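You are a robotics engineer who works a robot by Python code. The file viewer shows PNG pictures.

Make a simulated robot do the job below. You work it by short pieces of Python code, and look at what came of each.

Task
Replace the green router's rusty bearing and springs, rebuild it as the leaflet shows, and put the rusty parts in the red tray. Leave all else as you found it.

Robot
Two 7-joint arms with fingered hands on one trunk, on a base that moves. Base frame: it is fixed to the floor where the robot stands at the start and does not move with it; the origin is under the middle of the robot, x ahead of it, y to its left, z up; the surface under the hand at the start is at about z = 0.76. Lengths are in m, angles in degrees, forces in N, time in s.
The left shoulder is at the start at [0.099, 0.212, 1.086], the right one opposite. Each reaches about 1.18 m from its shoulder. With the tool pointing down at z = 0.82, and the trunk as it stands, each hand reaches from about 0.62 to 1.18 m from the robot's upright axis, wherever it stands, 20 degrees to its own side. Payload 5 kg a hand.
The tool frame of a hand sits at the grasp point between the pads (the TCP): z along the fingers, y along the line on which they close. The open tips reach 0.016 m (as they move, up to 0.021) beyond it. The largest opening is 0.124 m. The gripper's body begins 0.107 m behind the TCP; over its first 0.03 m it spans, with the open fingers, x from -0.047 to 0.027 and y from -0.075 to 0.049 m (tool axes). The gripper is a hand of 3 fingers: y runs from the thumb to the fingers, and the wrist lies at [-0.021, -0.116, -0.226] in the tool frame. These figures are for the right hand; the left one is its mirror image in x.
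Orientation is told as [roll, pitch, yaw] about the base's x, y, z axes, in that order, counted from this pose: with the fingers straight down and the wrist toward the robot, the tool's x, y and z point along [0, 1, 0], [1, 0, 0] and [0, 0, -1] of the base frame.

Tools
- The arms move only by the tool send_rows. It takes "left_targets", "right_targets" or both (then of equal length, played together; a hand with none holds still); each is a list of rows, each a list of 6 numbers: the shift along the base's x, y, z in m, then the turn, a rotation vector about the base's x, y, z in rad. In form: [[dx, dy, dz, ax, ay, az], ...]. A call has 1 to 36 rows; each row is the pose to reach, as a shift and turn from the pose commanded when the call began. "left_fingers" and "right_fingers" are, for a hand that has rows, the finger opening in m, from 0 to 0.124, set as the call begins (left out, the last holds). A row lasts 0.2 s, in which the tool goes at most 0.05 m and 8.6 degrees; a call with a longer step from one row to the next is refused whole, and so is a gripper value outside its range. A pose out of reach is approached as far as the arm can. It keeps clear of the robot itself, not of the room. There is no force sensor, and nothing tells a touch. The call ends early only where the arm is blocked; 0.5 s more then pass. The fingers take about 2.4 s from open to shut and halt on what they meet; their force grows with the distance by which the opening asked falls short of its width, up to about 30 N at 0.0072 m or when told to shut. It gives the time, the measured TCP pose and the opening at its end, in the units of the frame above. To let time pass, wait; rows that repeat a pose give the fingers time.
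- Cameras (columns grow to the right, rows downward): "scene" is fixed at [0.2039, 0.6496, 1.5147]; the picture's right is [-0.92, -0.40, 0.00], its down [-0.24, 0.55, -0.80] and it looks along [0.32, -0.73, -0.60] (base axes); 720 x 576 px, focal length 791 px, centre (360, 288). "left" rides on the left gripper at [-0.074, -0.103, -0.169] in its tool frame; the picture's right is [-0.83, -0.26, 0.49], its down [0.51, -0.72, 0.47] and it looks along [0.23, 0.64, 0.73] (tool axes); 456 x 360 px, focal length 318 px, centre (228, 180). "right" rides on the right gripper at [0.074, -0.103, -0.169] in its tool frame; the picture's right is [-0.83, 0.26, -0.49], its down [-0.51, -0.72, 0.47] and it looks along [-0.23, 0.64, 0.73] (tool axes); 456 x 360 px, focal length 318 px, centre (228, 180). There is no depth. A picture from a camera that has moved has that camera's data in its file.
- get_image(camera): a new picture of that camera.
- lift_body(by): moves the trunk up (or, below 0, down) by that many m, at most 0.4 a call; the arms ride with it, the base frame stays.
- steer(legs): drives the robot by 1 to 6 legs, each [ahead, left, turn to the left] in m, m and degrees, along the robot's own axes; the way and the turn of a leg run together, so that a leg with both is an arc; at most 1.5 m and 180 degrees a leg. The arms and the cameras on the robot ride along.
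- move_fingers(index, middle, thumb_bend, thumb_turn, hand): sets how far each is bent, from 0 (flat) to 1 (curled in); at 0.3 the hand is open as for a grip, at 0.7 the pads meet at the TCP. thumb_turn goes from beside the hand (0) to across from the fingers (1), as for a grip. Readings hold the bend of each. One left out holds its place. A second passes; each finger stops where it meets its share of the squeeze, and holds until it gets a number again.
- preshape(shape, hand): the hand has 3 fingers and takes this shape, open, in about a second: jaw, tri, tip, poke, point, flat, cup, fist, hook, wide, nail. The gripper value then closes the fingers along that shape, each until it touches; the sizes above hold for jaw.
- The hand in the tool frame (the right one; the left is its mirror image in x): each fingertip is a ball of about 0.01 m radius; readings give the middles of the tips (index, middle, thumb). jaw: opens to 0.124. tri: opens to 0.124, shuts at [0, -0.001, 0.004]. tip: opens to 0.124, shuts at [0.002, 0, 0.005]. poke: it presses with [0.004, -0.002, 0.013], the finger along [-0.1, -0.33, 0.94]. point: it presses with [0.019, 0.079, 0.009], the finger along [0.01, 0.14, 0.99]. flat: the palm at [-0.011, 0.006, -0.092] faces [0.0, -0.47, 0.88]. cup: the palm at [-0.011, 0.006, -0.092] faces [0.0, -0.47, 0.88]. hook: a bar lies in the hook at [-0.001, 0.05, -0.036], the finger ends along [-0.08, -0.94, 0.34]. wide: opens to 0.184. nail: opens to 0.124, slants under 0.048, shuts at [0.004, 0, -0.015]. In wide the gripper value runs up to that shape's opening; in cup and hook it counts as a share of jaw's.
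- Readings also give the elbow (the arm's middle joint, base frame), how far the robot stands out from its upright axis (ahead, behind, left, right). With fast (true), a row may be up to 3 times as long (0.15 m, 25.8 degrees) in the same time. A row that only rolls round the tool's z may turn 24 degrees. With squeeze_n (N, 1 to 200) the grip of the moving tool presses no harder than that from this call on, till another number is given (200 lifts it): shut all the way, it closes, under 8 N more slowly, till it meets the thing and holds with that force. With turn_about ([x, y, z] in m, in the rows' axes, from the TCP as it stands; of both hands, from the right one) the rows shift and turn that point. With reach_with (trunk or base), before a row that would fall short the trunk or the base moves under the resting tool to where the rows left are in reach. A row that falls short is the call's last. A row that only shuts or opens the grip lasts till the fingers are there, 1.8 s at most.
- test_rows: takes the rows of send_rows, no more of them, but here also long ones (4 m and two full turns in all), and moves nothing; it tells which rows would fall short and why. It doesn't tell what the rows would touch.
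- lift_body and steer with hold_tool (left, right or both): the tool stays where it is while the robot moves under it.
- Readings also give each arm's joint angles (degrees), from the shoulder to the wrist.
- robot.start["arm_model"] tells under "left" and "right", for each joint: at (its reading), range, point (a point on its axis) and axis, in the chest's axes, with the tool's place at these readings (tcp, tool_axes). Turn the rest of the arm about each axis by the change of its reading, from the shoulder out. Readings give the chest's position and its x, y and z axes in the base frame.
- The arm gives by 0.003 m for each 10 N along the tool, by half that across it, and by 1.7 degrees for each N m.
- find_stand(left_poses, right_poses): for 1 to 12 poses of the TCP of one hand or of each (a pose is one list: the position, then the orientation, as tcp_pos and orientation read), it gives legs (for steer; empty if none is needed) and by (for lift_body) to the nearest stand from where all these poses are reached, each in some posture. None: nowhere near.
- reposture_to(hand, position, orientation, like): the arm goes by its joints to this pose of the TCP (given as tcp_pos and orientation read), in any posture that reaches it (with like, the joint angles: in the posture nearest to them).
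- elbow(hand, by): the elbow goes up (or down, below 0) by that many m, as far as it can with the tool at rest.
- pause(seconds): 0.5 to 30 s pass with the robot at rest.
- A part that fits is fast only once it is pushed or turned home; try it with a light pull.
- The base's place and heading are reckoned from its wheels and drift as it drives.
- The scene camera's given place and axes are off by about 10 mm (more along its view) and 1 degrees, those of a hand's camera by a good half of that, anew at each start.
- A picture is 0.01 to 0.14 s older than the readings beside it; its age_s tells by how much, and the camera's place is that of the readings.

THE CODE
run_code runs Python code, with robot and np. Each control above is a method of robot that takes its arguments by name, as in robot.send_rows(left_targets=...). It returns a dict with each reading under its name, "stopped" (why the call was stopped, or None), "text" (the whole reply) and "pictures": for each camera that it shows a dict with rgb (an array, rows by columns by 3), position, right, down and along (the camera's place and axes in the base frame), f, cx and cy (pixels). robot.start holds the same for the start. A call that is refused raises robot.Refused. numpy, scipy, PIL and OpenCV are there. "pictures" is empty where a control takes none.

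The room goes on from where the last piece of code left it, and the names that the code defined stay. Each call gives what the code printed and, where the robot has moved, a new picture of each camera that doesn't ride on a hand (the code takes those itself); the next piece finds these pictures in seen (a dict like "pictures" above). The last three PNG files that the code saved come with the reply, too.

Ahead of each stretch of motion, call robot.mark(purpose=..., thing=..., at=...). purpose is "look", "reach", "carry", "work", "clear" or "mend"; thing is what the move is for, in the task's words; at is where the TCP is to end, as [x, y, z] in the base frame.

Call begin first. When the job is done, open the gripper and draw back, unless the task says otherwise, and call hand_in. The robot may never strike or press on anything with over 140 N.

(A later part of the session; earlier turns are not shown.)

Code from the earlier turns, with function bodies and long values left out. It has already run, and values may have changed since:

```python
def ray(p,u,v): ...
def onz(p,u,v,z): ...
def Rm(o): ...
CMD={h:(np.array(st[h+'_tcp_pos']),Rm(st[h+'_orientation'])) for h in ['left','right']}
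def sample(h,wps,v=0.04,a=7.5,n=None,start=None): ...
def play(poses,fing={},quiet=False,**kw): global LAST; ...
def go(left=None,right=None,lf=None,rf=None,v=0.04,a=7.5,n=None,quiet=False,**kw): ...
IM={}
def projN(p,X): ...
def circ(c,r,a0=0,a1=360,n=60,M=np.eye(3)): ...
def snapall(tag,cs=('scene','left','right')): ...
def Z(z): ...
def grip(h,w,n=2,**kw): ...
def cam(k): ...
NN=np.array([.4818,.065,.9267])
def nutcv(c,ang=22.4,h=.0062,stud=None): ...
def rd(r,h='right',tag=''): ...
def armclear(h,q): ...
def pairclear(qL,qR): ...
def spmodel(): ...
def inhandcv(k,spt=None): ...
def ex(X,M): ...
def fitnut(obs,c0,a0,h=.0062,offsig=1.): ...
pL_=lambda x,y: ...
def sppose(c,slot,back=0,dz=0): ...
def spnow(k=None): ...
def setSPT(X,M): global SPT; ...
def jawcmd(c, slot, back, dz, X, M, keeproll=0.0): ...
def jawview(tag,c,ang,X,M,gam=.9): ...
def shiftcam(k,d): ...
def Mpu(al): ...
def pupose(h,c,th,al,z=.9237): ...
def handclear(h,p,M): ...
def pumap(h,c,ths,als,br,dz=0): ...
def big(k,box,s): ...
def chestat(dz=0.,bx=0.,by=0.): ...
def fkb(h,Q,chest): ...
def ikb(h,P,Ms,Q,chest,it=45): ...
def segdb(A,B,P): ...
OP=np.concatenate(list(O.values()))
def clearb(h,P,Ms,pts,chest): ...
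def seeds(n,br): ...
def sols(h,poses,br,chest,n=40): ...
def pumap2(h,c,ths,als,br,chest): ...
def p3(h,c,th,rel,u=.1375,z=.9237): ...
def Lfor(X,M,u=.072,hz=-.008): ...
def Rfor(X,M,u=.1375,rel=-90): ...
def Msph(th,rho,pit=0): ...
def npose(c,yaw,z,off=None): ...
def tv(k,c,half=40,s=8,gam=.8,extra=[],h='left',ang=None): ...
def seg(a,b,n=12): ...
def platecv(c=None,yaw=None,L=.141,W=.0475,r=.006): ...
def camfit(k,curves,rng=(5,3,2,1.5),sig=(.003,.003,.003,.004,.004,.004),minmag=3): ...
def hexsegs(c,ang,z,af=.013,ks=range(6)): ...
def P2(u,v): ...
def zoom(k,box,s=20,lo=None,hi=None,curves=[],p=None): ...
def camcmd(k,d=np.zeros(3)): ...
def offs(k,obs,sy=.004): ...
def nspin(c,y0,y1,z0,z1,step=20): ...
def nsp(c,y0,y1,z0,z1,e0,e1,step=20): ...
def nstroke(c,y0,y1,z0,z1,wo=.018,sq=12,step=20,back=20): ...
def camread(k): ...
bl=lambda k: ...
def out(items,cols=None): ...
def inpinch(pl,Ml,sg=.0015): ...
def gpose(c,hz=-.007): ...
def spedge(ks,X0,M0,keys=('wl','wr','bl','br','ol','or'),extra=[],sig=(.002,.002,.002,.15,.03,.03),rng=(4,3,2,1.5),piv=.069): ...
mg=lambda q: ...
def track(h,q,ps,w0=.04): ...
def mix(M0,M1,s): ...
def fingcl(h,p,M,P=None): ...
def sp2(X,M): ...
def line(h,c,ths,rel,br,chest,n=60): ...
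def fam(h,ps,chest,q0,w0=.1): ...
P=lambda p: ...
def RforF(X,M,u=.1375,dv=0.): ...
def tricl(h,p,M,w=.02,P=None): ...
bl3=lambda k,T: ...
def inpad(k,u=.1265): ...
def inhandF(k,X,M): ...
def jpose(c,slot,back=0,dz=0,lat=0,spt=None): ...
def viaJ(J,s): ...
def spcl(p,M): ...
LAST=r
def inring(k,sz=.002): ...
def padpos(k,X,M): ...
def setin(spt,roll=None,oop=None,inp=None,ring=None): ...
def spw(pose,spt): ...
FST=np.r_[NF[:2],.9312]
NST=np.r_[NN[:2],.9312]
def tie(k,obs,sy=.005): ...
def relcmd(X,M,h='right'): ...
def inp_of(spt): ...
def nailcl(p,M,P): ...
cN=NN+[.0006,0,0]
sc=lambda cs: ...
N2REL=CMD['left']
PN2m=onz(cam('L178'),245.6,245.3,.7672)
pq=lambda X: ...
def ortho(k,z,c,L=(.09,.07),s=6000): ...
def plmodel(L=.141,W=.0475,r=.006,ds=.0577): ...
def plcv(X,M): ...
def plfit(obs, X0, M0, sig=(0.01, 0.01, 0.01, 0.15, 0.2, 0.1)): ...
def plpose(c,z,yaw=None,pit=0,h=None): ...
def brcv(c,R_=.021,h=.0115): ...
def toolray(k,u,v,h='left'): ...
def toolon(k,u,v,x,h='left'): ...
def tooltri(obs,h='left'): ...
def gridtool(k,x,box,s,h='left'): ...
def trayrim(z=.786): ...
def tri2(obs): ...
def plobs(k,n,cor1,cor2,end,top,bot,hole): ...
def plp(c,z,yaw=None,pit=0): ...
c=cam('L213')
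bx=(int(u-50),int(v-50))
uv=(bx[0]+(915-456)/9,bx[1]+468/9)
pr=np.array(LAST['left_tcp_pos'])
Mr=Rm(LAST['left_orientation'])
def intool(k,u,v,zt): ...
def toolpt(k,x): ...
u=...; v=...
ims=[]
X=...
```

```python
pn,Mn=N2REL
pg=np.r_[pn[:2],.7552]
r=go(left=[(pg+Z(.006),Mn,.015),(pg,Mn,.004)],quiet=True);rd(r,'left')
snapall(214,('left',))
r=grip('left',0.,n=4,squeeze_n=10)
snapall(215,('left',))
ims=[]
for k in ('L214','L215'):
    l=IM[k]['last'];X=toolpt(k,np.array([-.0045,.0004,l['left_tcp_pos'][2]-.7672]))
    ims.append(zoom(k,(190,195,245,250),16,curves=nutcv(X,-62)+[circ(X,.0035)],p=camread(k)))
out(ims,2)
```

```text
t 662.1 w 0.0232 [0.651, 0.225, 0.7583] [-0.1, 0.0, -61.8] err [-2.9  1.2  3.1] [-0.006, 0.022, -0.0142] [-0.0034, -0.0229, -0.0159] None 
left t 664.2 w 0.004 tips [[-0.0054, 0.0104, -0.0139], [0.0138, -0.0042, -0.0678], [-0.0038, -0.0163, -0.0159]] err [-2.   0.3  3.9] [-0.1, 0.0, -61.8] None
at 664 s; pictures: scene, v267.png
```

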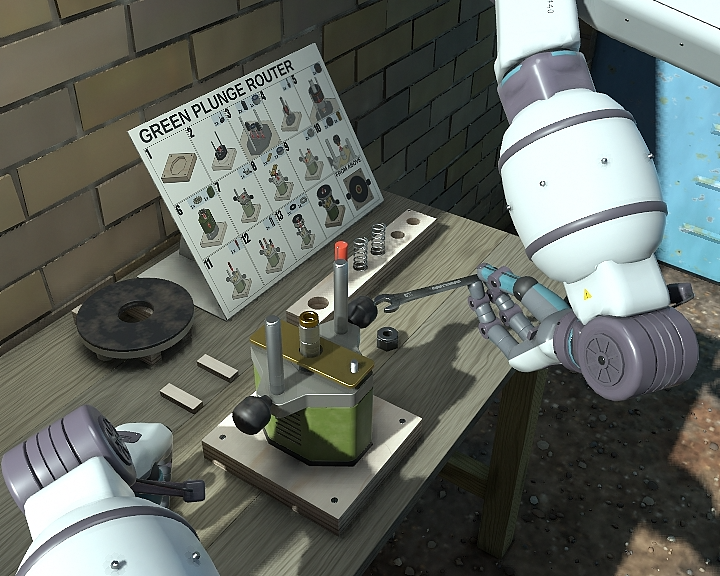

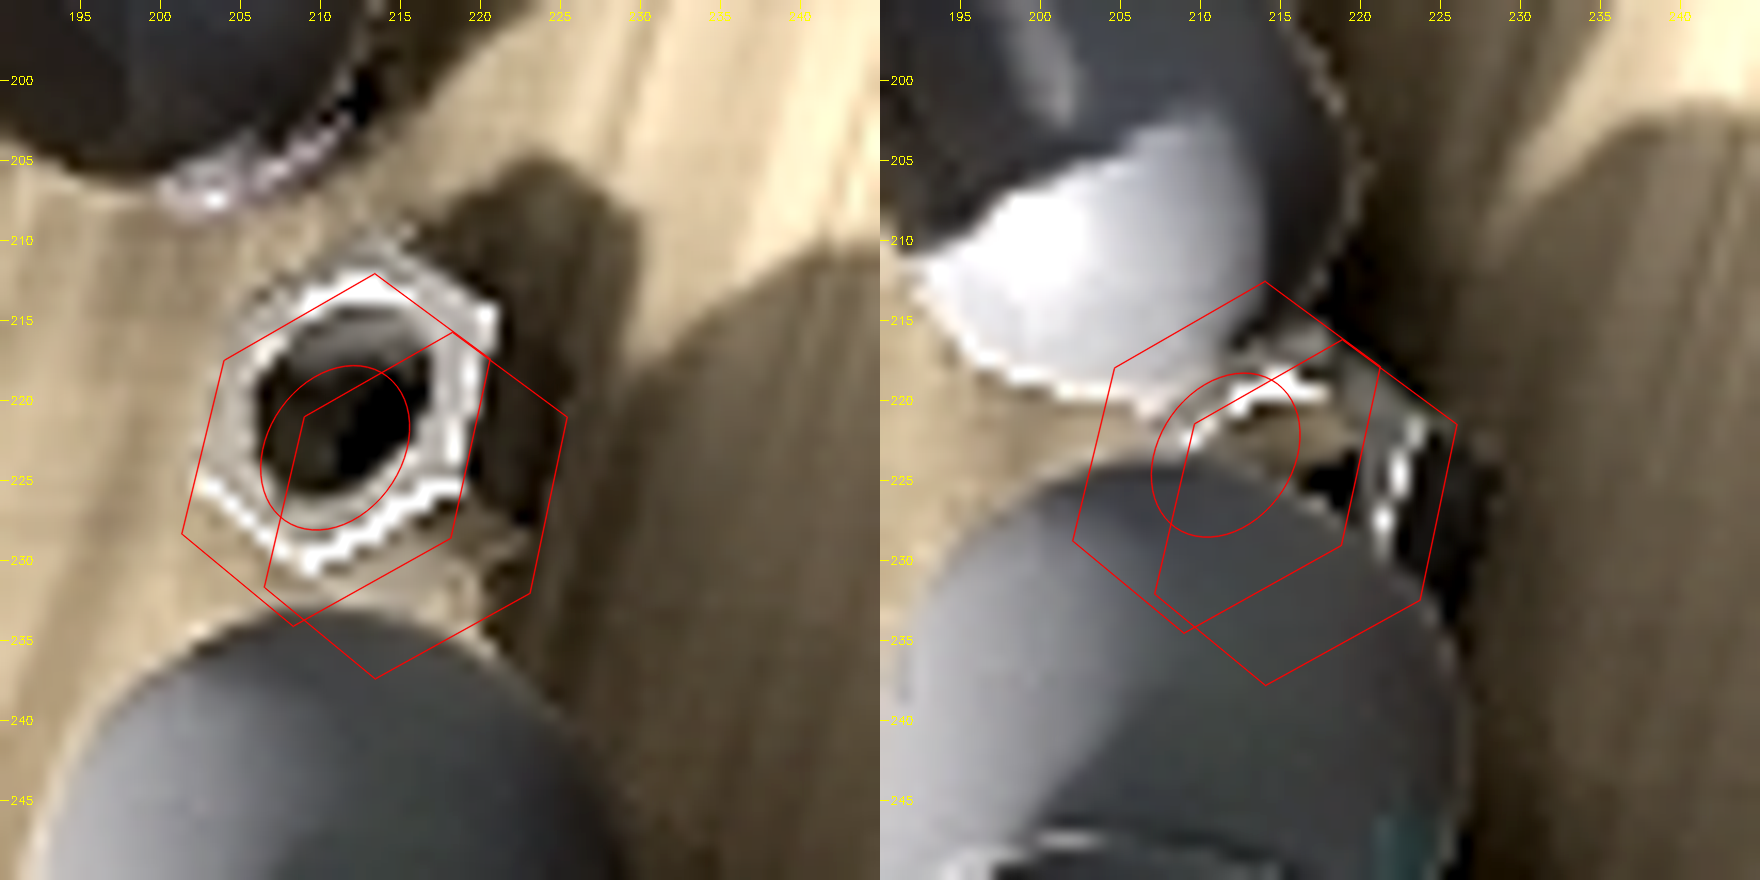

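```python
p,M=CMD['left']
ph,Mh=npose(cN,-62,.945)
wps=[(p+Z(.016),M,.008),(np.r_[.645,.23,.86],M),(np.r_[.57,.25,.955],M),(np.r_[.49,.19,.97],M),(np.r_[.478,.11,.965],M,.03),(ph,Mh,.02)]
ps=sample('left',wps)
q=np.array(LAST['left_joint angles']);tr=track('left',q,ps)
qR=np.array(LAST['right_joint angles'])
for (a,b),(qq,e) in zip(ps,tr): print(a.round(3),min(nailcl(a,b,OP)),round(armclear('left',qq),3),round(pairclear(qq,qR),3),np.round(e,4),np.round(qq))
```

```text
[0.654 0.224 0.76 ] 0.0886 0.049 0.345 0.0 [ 89.  52. -64.  92.  88. -57. -32.]
[0.654 0.224 0.768] 0.0895 0.057 0.344 0.0 [ 89.  52. -64.  93.  89. -57. -31.]
[0.652 0.225 0.794] 0.0775 0.068 0.339 0.0 [ 91.  53. -63.  94.  89. -59. -30.]
[0.648 0.228 0.834] 0.072 0.066 0.335 0.0 [ 93.  54. -62.  96.  90. -62. -28.]
[0.637 0.232 0.87 ] 0.0679 0.069 0.326 0.0 [ 95.  55. -61.  99.  91. -64. -26.]
[0.612 0.239 0.901] 0.0516 0.074 0.315 0.0 [ 96.  58. -60. 103.  93. -66. -24.]
[0.588 0.245 0.932] 0.054 0.091 0.307 0.0 [ 97.  61. -59. 107.  94. -67. -22.]
[0.562 0.244 0.956] 0.0648 0.091 0.295 0.0 [ 98.  64. -58. 111.  96. -68. -19.]
[0.531 0.22  0.962] 0.0414 0.068 0.261 0.0 [ 98.  65. -58. 117.  94. -67. -14.]
[0.499 0.197 0.968] 0.0318 0.057 0.227 0.0 [ 99.  65. -58. 122.  92. -67.  -9.]
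[0.487 0.169 0.969] 0.0176 0.045 0.199 0.0 [ 99.  63. -59. 124.  90. -67.  -4.]
[0.482 0.14  0.967] 0.0216 0.035 0.17 0.0 [100.  60. -60. 126.  87. -68.   0.]
[0.478 0.11  0.965] 0.0412 0.037 0.141 0.0 [101.  57. -61. 126.  84. -68.   4.]
[0.481 0.092 0.957] 0.0356 0.036 0.125 0.0 [101.  55. -63. 126.  82. -68.   6.]
[0.485 0.075 0.949] 0.0201 0.038 0.109 0.0 [101.  53. -64. 125.  80. -68.   7.]
[0.486 0.067 0.945] 0.0119 0.029 0.103 0.0 [101.  52. -64. 125.  79. -68.   8.]
at 664 s; pictures: none, as the robot has not moved
```

```python
robot.mark(purpose='carry',thing='plate nut',at=npose(cN,-62,.921)[0].tolist())
ph,Mh=npose(cN,-62,.937)
wps[-1]=(ph,Mh,.018)
r=go(left=wps,quiet=True,squeeze_n=14);rd(r,'left')
snapall(216)
k='L216';l=IM[k]['last']
X=toolpt(k,np.array([-.0055,-.002,-.008]))
out([zoom(k,(190,195,260,265),14,curves=nutcv(X,-62)+[circ(NST,.003),circ(np.r_[NST[:2],.9207],.004)],p=camread(k)),big('S216',(310,320,390,400),12)])
```

```text
t 668.1 w 0.0025 [0.4835, 0.0678, 0.9418] [-0.1, 0.0, -61.8] err [-2.6  1.3  4.8] [-0.0065, 0.0112, -0.0131] [-0.0038, -0.0163, -0.0159] None
at 668 s; pictures: scene, v268.png
```

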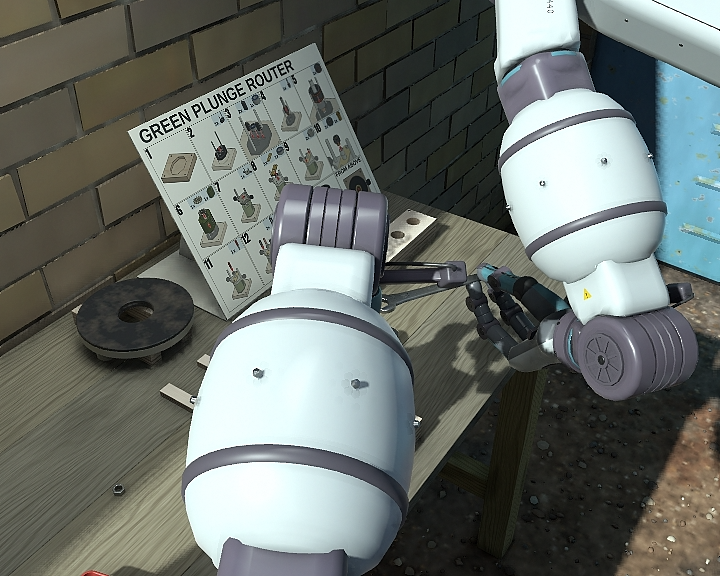

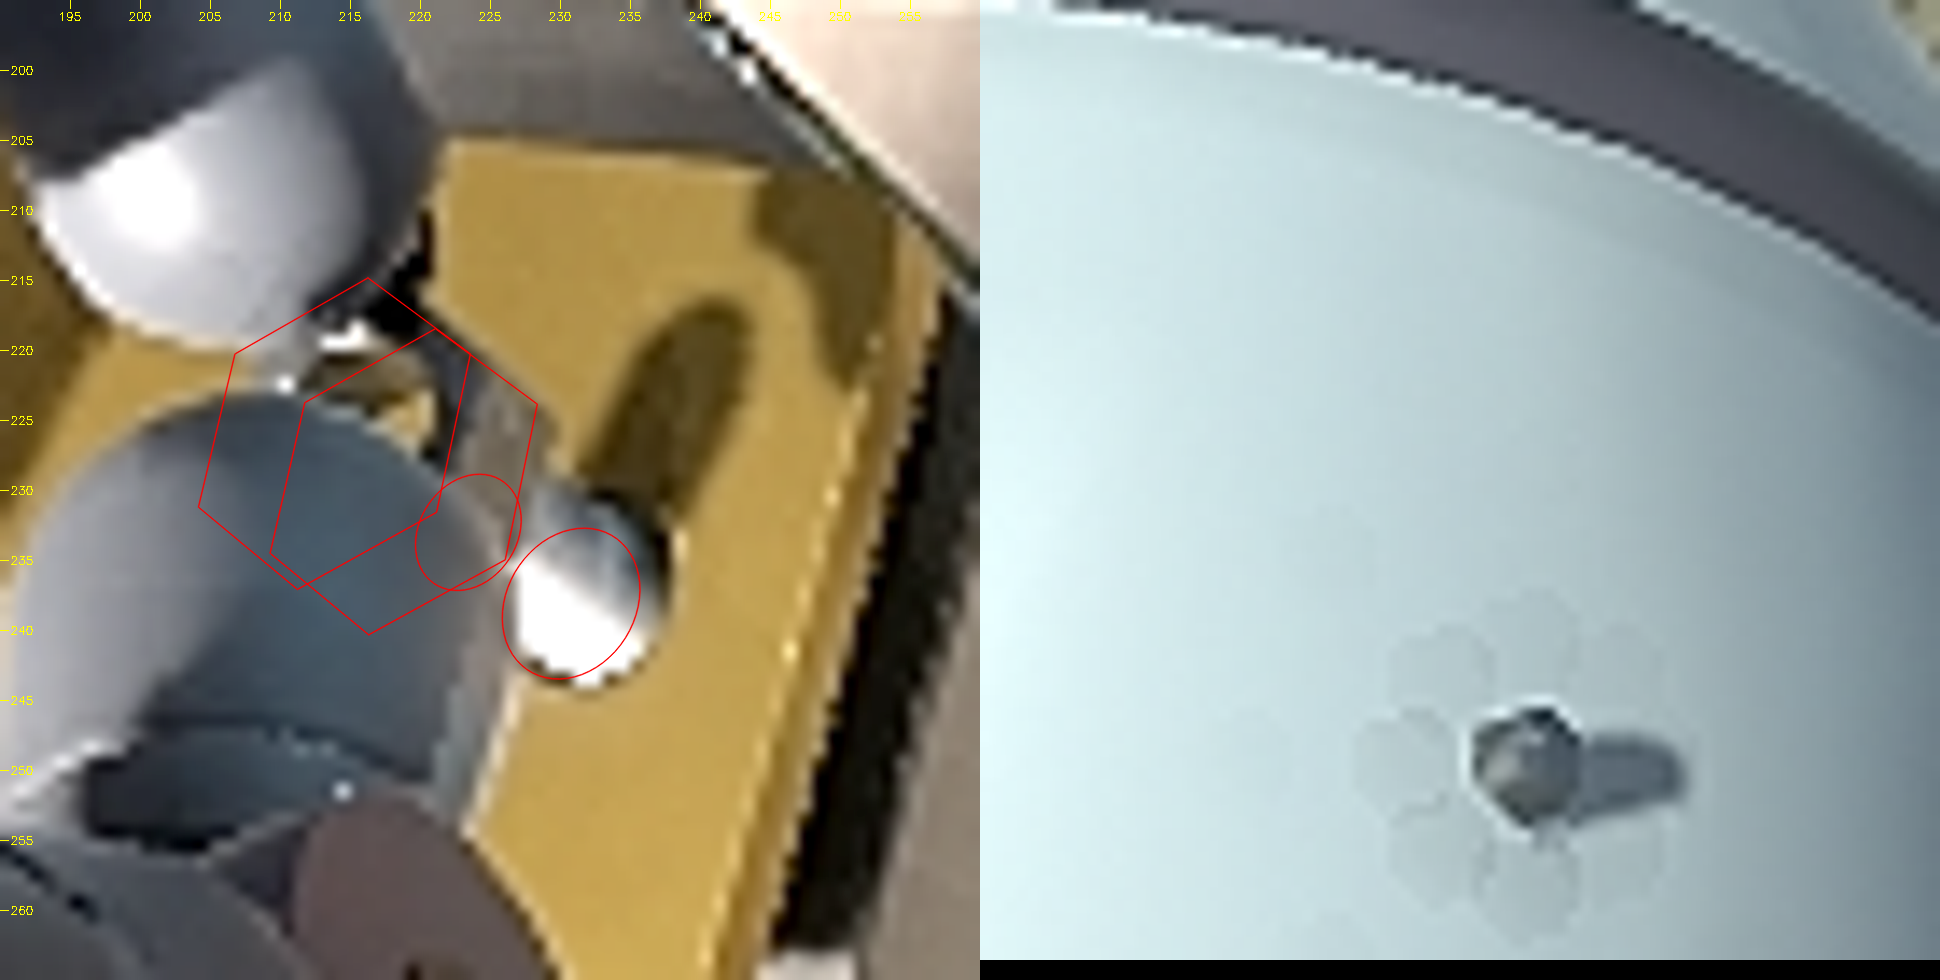

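```python
k='L216';c=camread(k)
H=onz(c,232.6,237.6,.9207);print('hole',H)
x=np.array([-.0062,-.003,-.008]);X=toolpt(k,x);print('nut',X)
def studcv(c0,R_=.003): return [circ(np.r_[c0[:2],z],R_) for z in (.9312,.926,.9207)]
im1=zoom(k,(200,208,245,250),22,curves=nutcv(X,-62)+[circ(X,.0041),circ(X-Z(.0062),.0041)]+studcv(H)+[circ(H,.0045)],p=c)
im2=zoom(k,(200,208,245,250),22)
c2=cam('L212');u,v=projN(c2,NST);bx=(int(u-18),int(v-14),int(u+22),int(v+26))
im3=zoom('L212',bx,22,curves=studcv(NST)+[circ(np.r_[NST[:2],.9207],.0045)])
u,v=projN(c2,FST);bx=(int(u-18),int(v-14),int(u+22),int(v+26))
im4=zoom('L212',bx,22,curves=studcv(FST)+[circ(np.r_[FST[:2],.9207],.0045)])
out([im1,im2,im3,im4],2)
```

```text
hole [0.4803 0.0647 0.9207]
nut [0.4766 0.0675 0.9498]
at 668 s; pictures: v269.png
```

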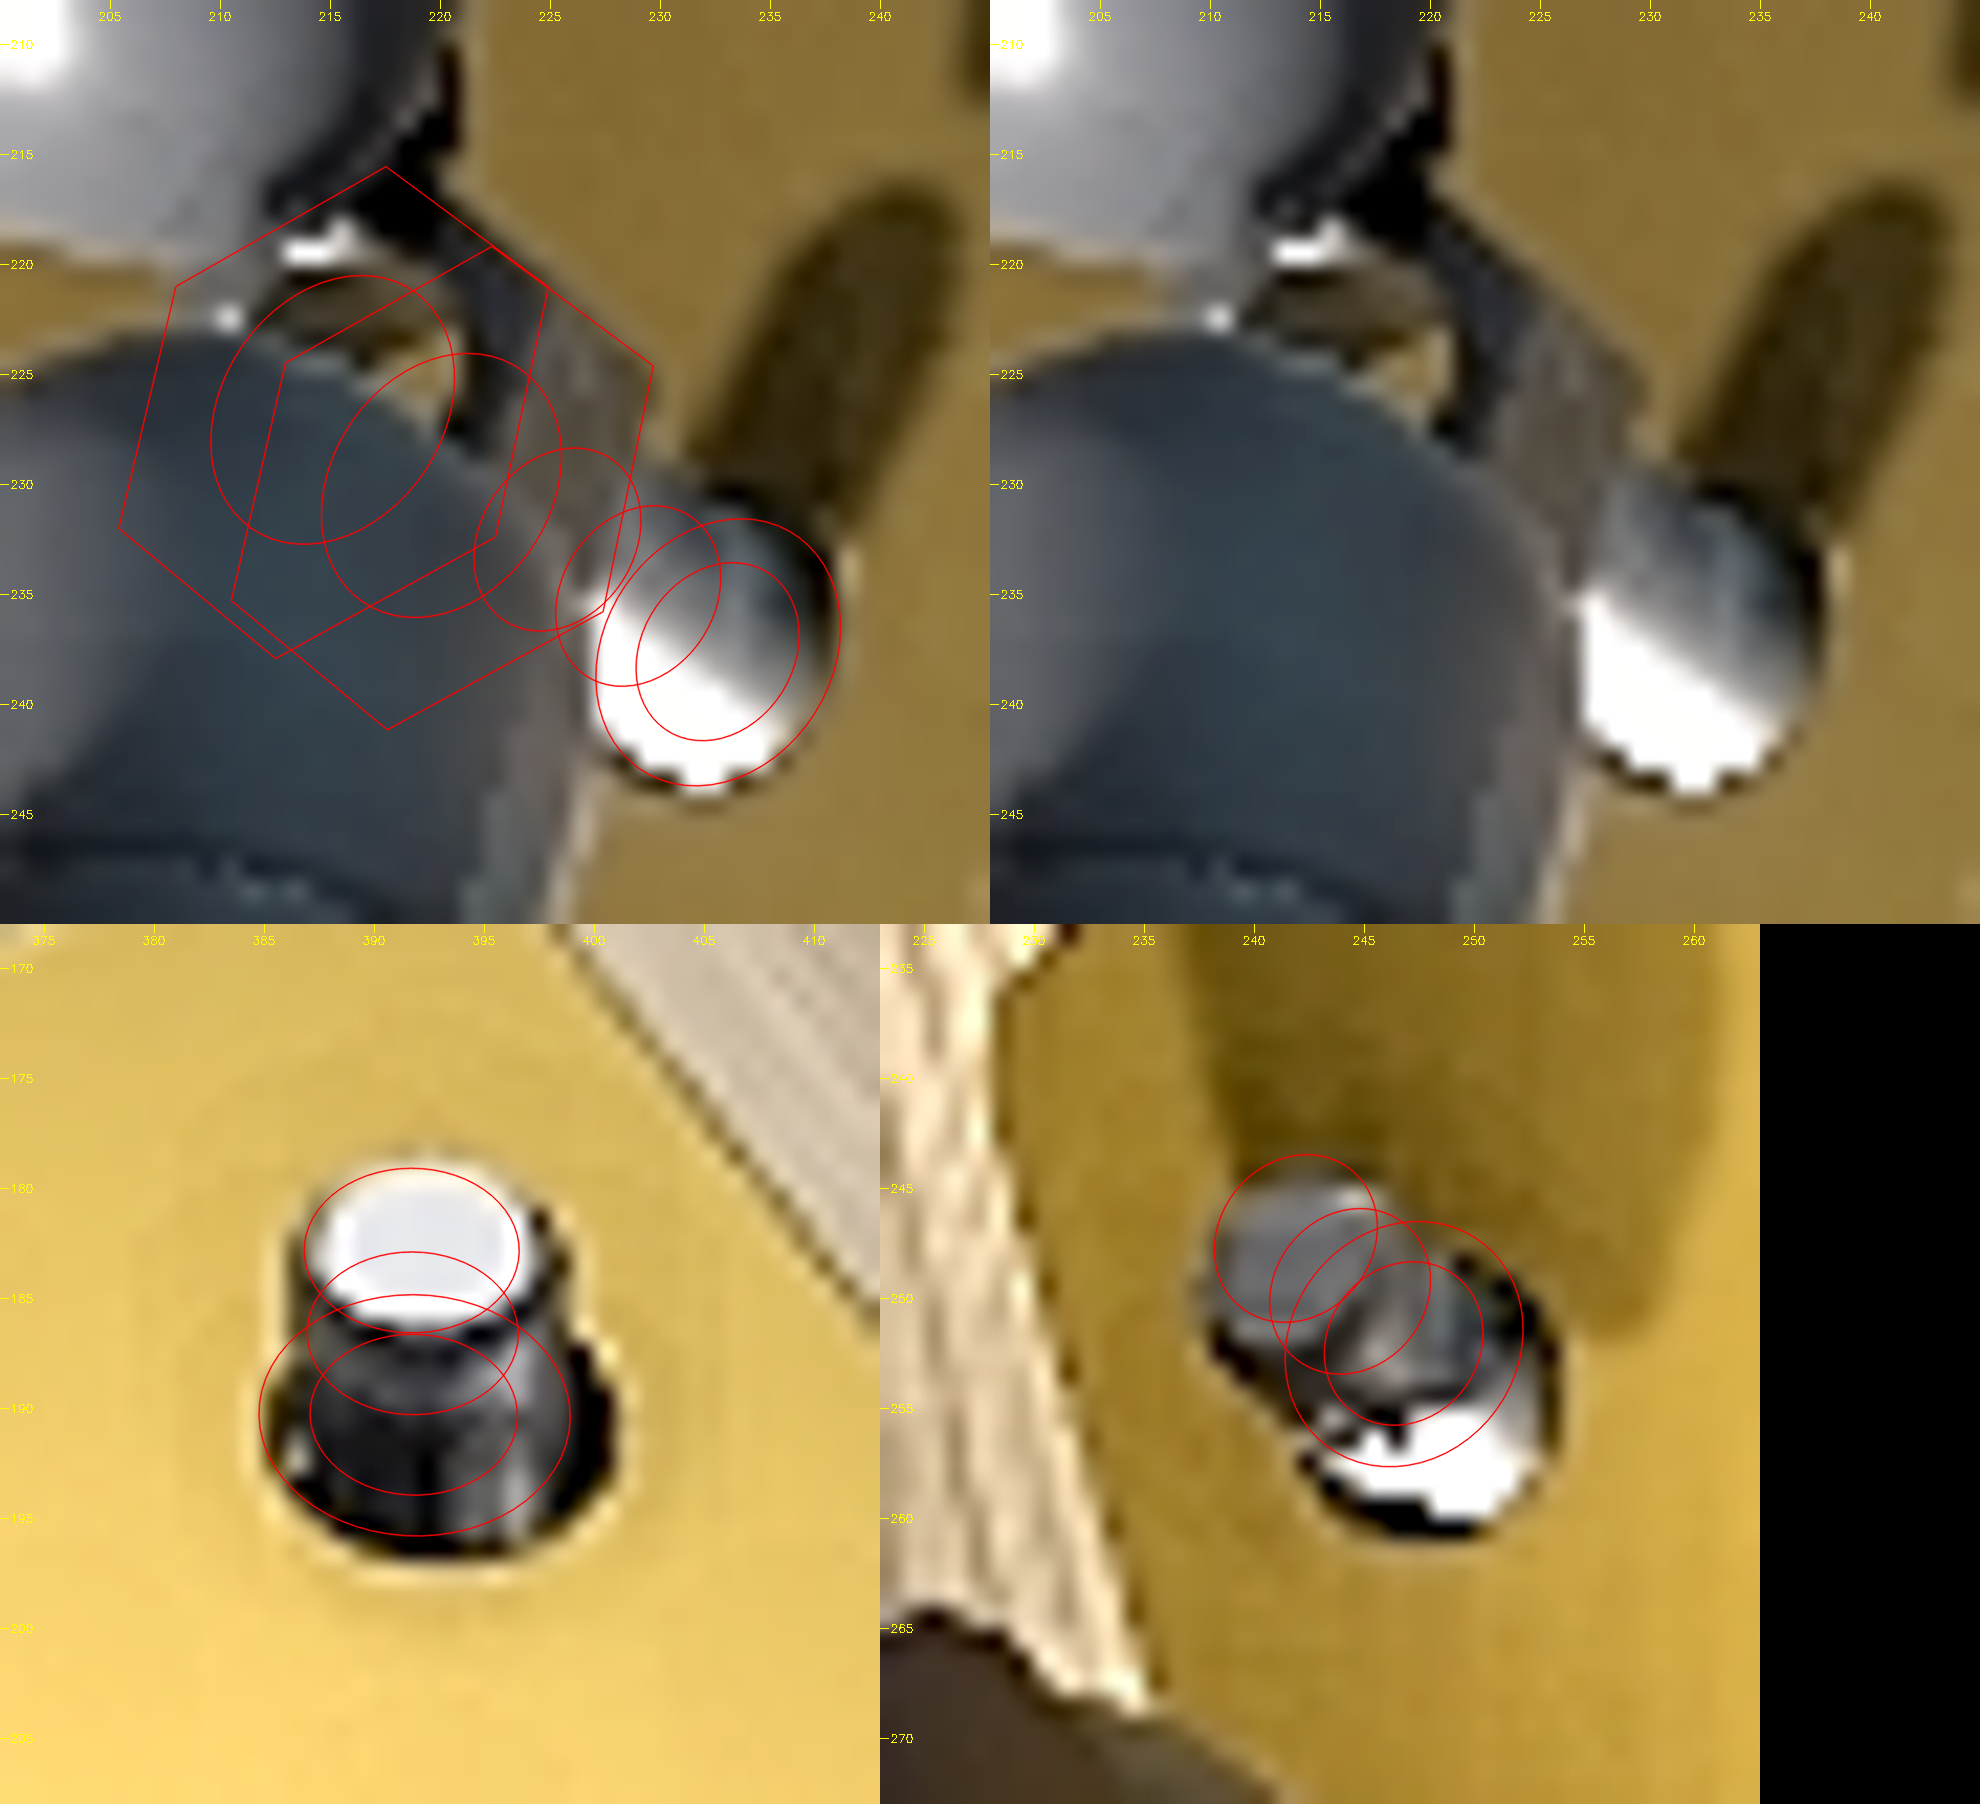

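```python
p,M=CMD['left']
d=np.r_[H[:2]+[.0002,0]-X[:2],0]
p1=p+d+Z(-.0105)
r=go(left=[(p+d+Z(-.005),M,.005),(p1,M,.004)],quiet=True);rd(r,'left')
snapall(217,('left',))
def studcv(c0): return [circ(np.r_[c0[:2],z],R_) for z,R_ in ((.9312,.003),(.930,.004),(.9207,.004),(.9207,.005))]
k='L217';c=camread(k);X=toolpt(k,x);print(X)
out([zoom(k,(198,205,243,247),22,curves=nutcv(X,-62)+[circ(X,.0041),circ(X-Z(.0062),.0041)]+studcv(X),p=c),zoom(k,(198,205,243,247),22)])
```

```text
t 669.2 w 0.0026 [0.4873, 0.0647, 0.9306] [0.0, 0.0, -61.8] err [-2.7  1.   4.1] [-0.0065, 0.0112, -0.0131] [-0.0038, -0.0163, -0.0159] None 
[0.4804 0.0644 0.9386]
at 669 s; pictures: scene, v270.png
```

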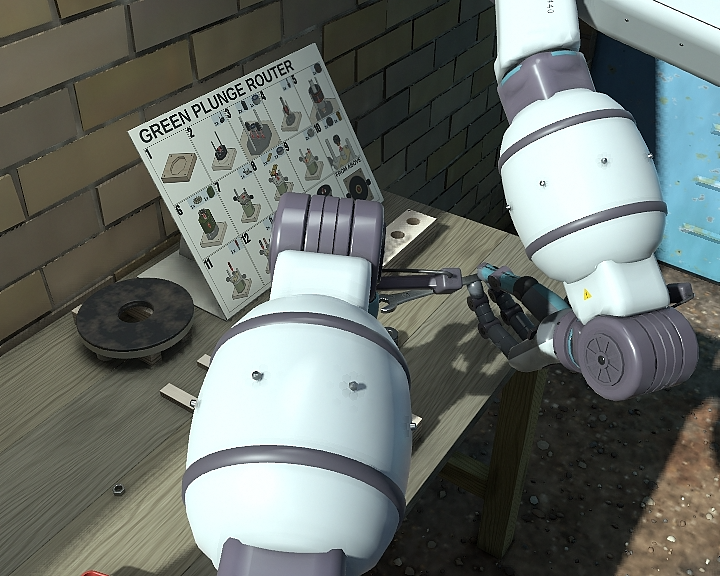

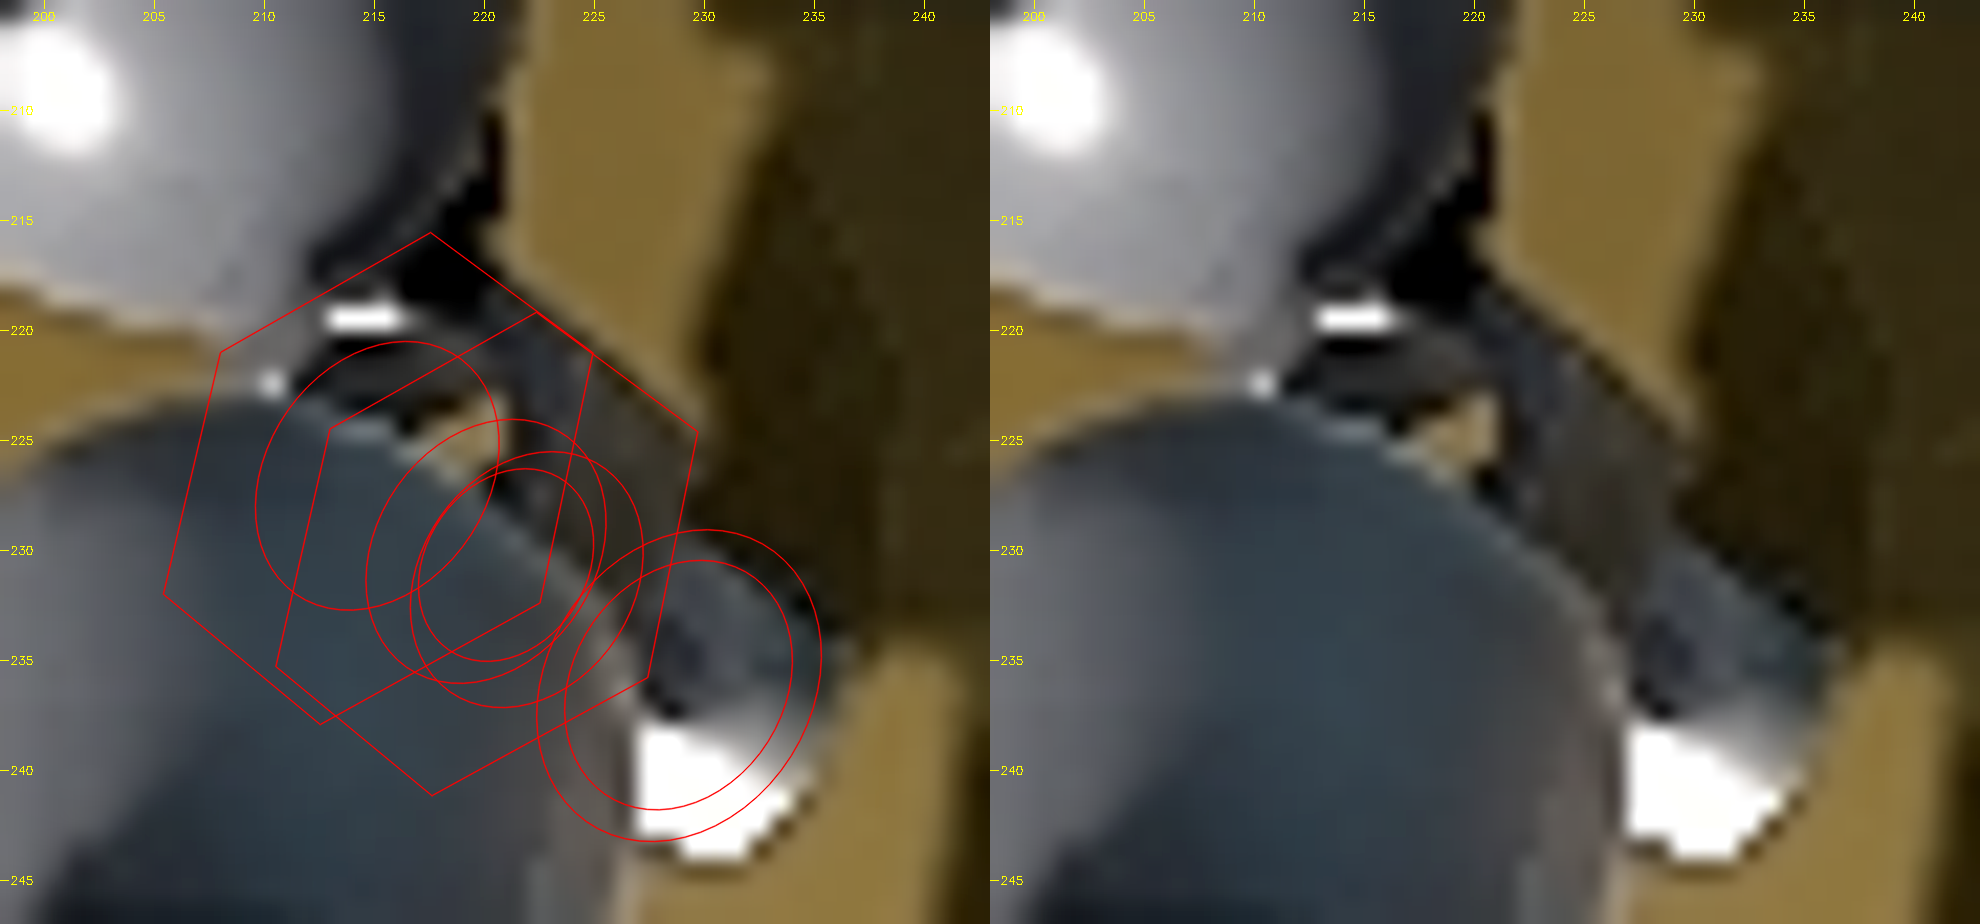

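```python
H2=onz(c,230.2,237.3,.9207);print(H2,H2-X)
p,M=CMD['left']
d=np.r_[(H2-X)[:2]*.5,0]
r=go(left=[(p+d+Z(-.001),M,.002),(p+d+Z(-.006),M,.002)],quiet=True);rd(r,'left')
snapall(218,('left',))
k='L218';c=camread(k);X=toolpt(k,x);print(X)
out([zoom(k,(198,205,243,247),22,curves=nutcv(X,-62)+[circ(X,.0041),circ(X-Z(.0062),.0041)]+studcv(X),p=c),zoom(k,(198,205,243,247),22)])
```

```text
[0.4792 0.0653 0.9207] [-0.0013  0.0009 -0.0179]
 t 670.3 w 0.0032 [0.4873, 0.0639, 0.9258] [-0.1, 0.0, -61.8] err [-2.1 -0.2  5.3] [-0.005, 0.0099, -0.0137] [-0.0038, -0.0163, -0.0159] None 
[0.4804 0.0636 0.9338]
at 670 s; pictures: scene, v271.png
```

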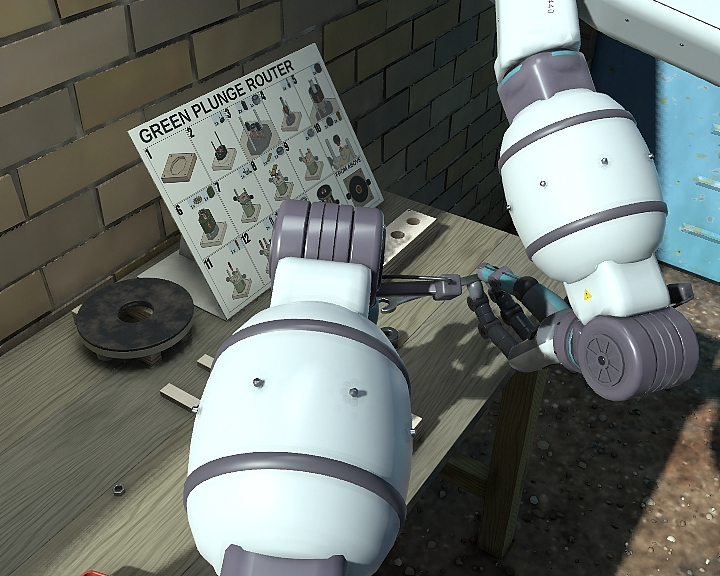

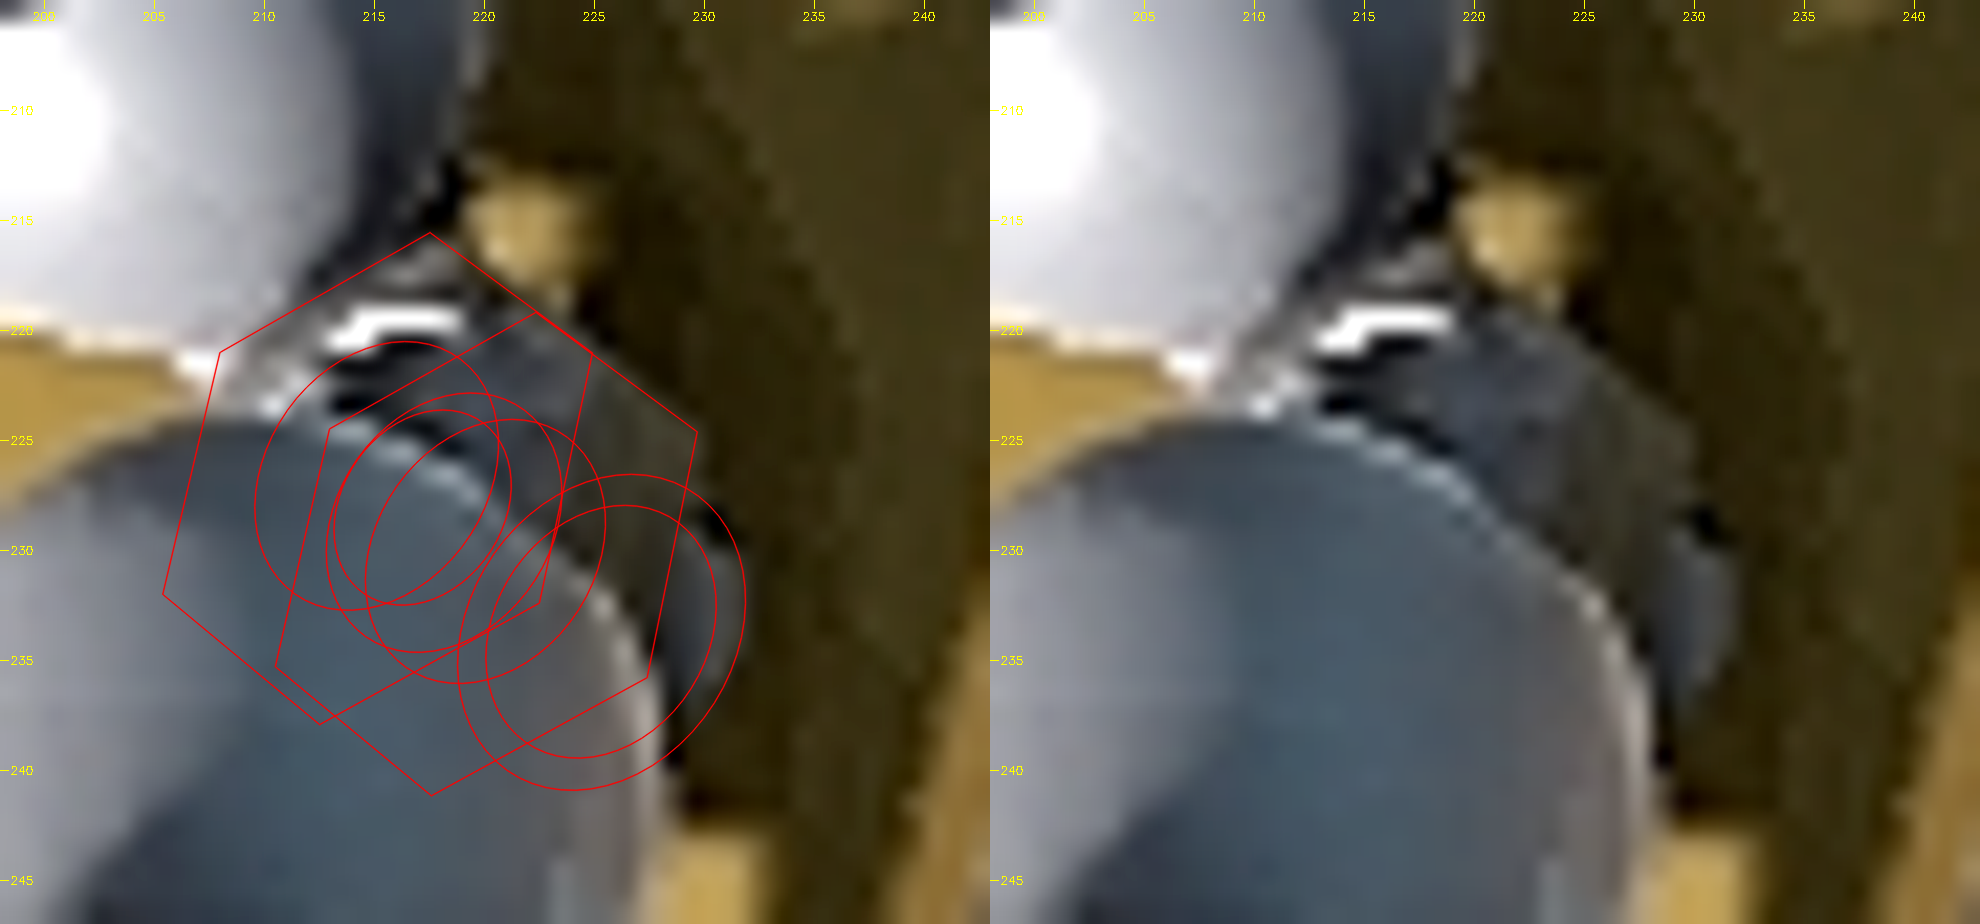

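```python
p,M=CMD['left'];c1=(p+M@np.r_[x[:2],0])[:2];print(p,c1,cN)
robot.mark(purpose='work',thing='plate nut',at=npose(cN,-153,.915)[0].tolist())
ps=[npose(c1,-62,p[2]-.001,x),npose(c1,-62,p[2]-.002,x)]
ys=np.linspace(-62,-153,7)[1:]
for i,yw in enumerate(ys):
    s=(i+1)/len(ys);ps.append(npose(c1*(1-s)+cN[:2]*s,yw,p[2]-.002-.0003*s,x))
r=play({'left':ps},quiet=True);rd(r,'left')
snapall(219)
out([zoom('S219',(335,340,375,385),22,curves=sc(nutcv(np.r_[NN[:2],.9315],-153))),zoom('S219',(335,340,375,385),22)])
```

```text
[0.4894 0.0641 0.9205] [0.4825 0.0638] [0.4824 0.065  0.9267]
 t 672.4 w 0.0044 [0.4807, 0.0574, 0.9243] [0.3, 0.0, -152.8] err [-1.8 -0.7  6.1] [-0.005, 0.0099, -0.0137] [-0.004, -0.0151, -0.0158] None
at 672 s; pictures: scene, v272.png
```

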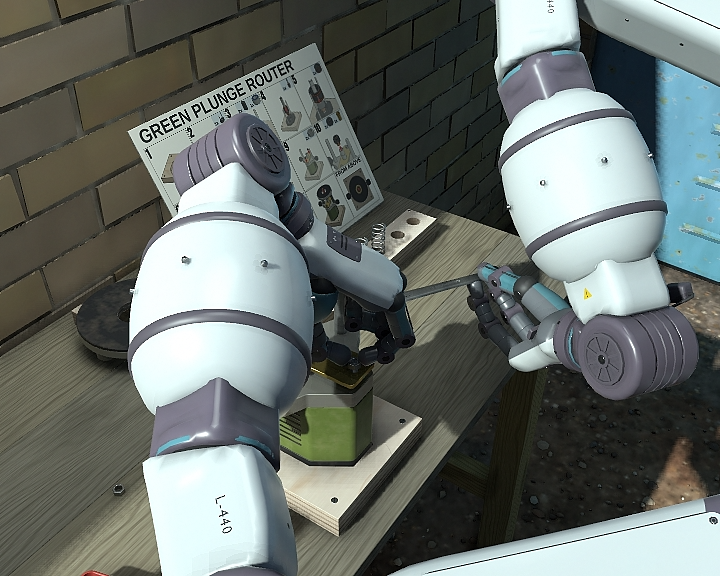

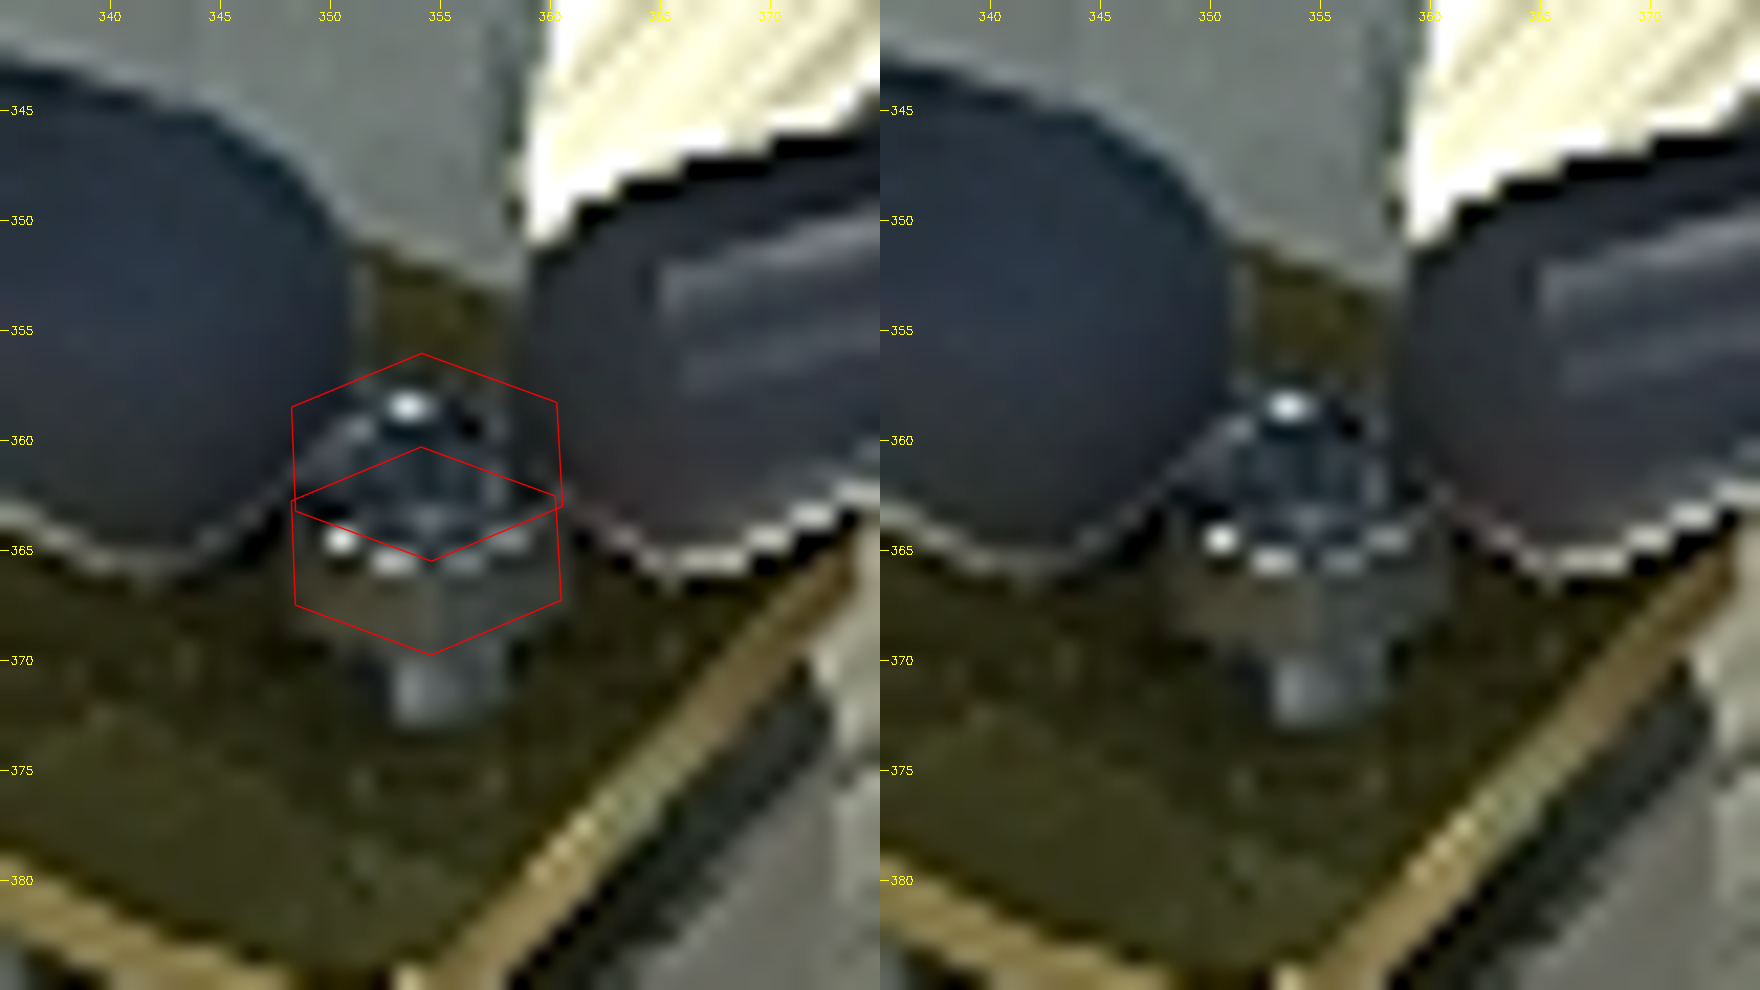

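```python
z=.9193
for i in range(3):
    r=nstroke(cN,-55,-153,z,z-.0009,sq=14)
    if r is None: break
    z-=.00034
snapall(220,('scene',))
out([zoom(k,(335,340,375,385),22,curves=sc(nutcv(np.r_[NN[:2],.9305],-153))) for k in('S219','S220')])
```

```text
Traceback (most recent call last):
  File "code354", line 3, in <module>
    r=nstroke(cN,-55,-153,z,z-.0009,sq=14)
  File "code196", line 4, in nstroke
    r=play({h:hold(h)+nsp(c,ycur,y0,z0,z0,ec,z,back)},{h:wo},quiet=True)
  File "code4", line 40, in play
    r=robot.send_rows(**args); LAST=r
Refused: row 3 steps farther than a row can; nothing moved
at 672 s; pictures: scene
```

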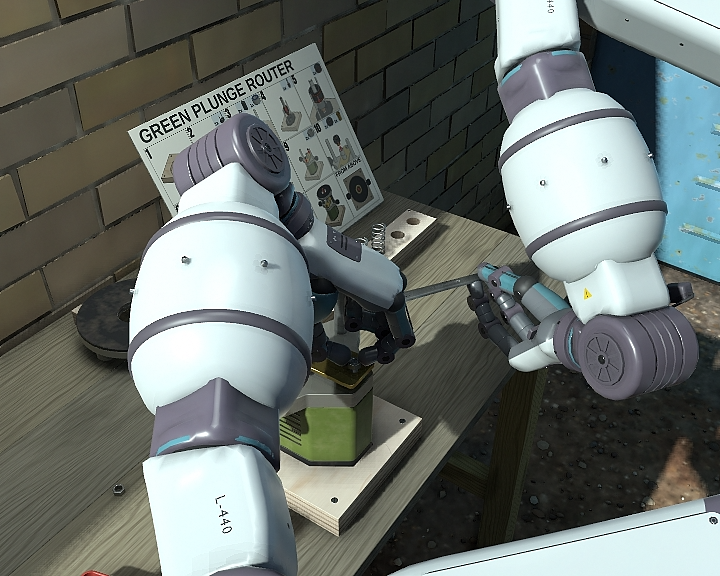

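```python
z=.9193
for i in range(3):
    r=nstroke(cN,-55,-153,z,z-.0009,sq=14,back=15 if i==0 else 20)
    if r is None: break
    z-=.00034
snapall(220,('scene',))
out([zoom(k,(335,340,375,385),22,curves=sc(nutcv(np.r_[NN[:2],.9305],-153))) for k in('S219','S220')])
```

```text
t 677.6 w 0.0071 d0 [-2.5 -1.3  3.5] d1 [-2.6  0.   6.6] [-0.0056, 0.013, -0.0141] [-0.0025, -0.0151, -0.0155] [0.4, 0.0, -152.9]  
t 682.4 w 0.0057 d0 [-1.8  0.6  4.4] d1 [-2.8 -0.5  5. ] [-0.0063, 0.0129, -0.014] [-0.0024, -0.0146, -0.0166] [0.3, -0.2, -152.9]  
t 687.3 w 0.0067 d0 [-0.9  0.8  4.5] d1 [-2.2 -0.3  4.9] [-0.006, 0.0133, -0.0138] [-0.0019, -0.0145, -0.0159] [0.2, -0.2, -153.4]
at 687 s; pictures: scene, v273.png
```

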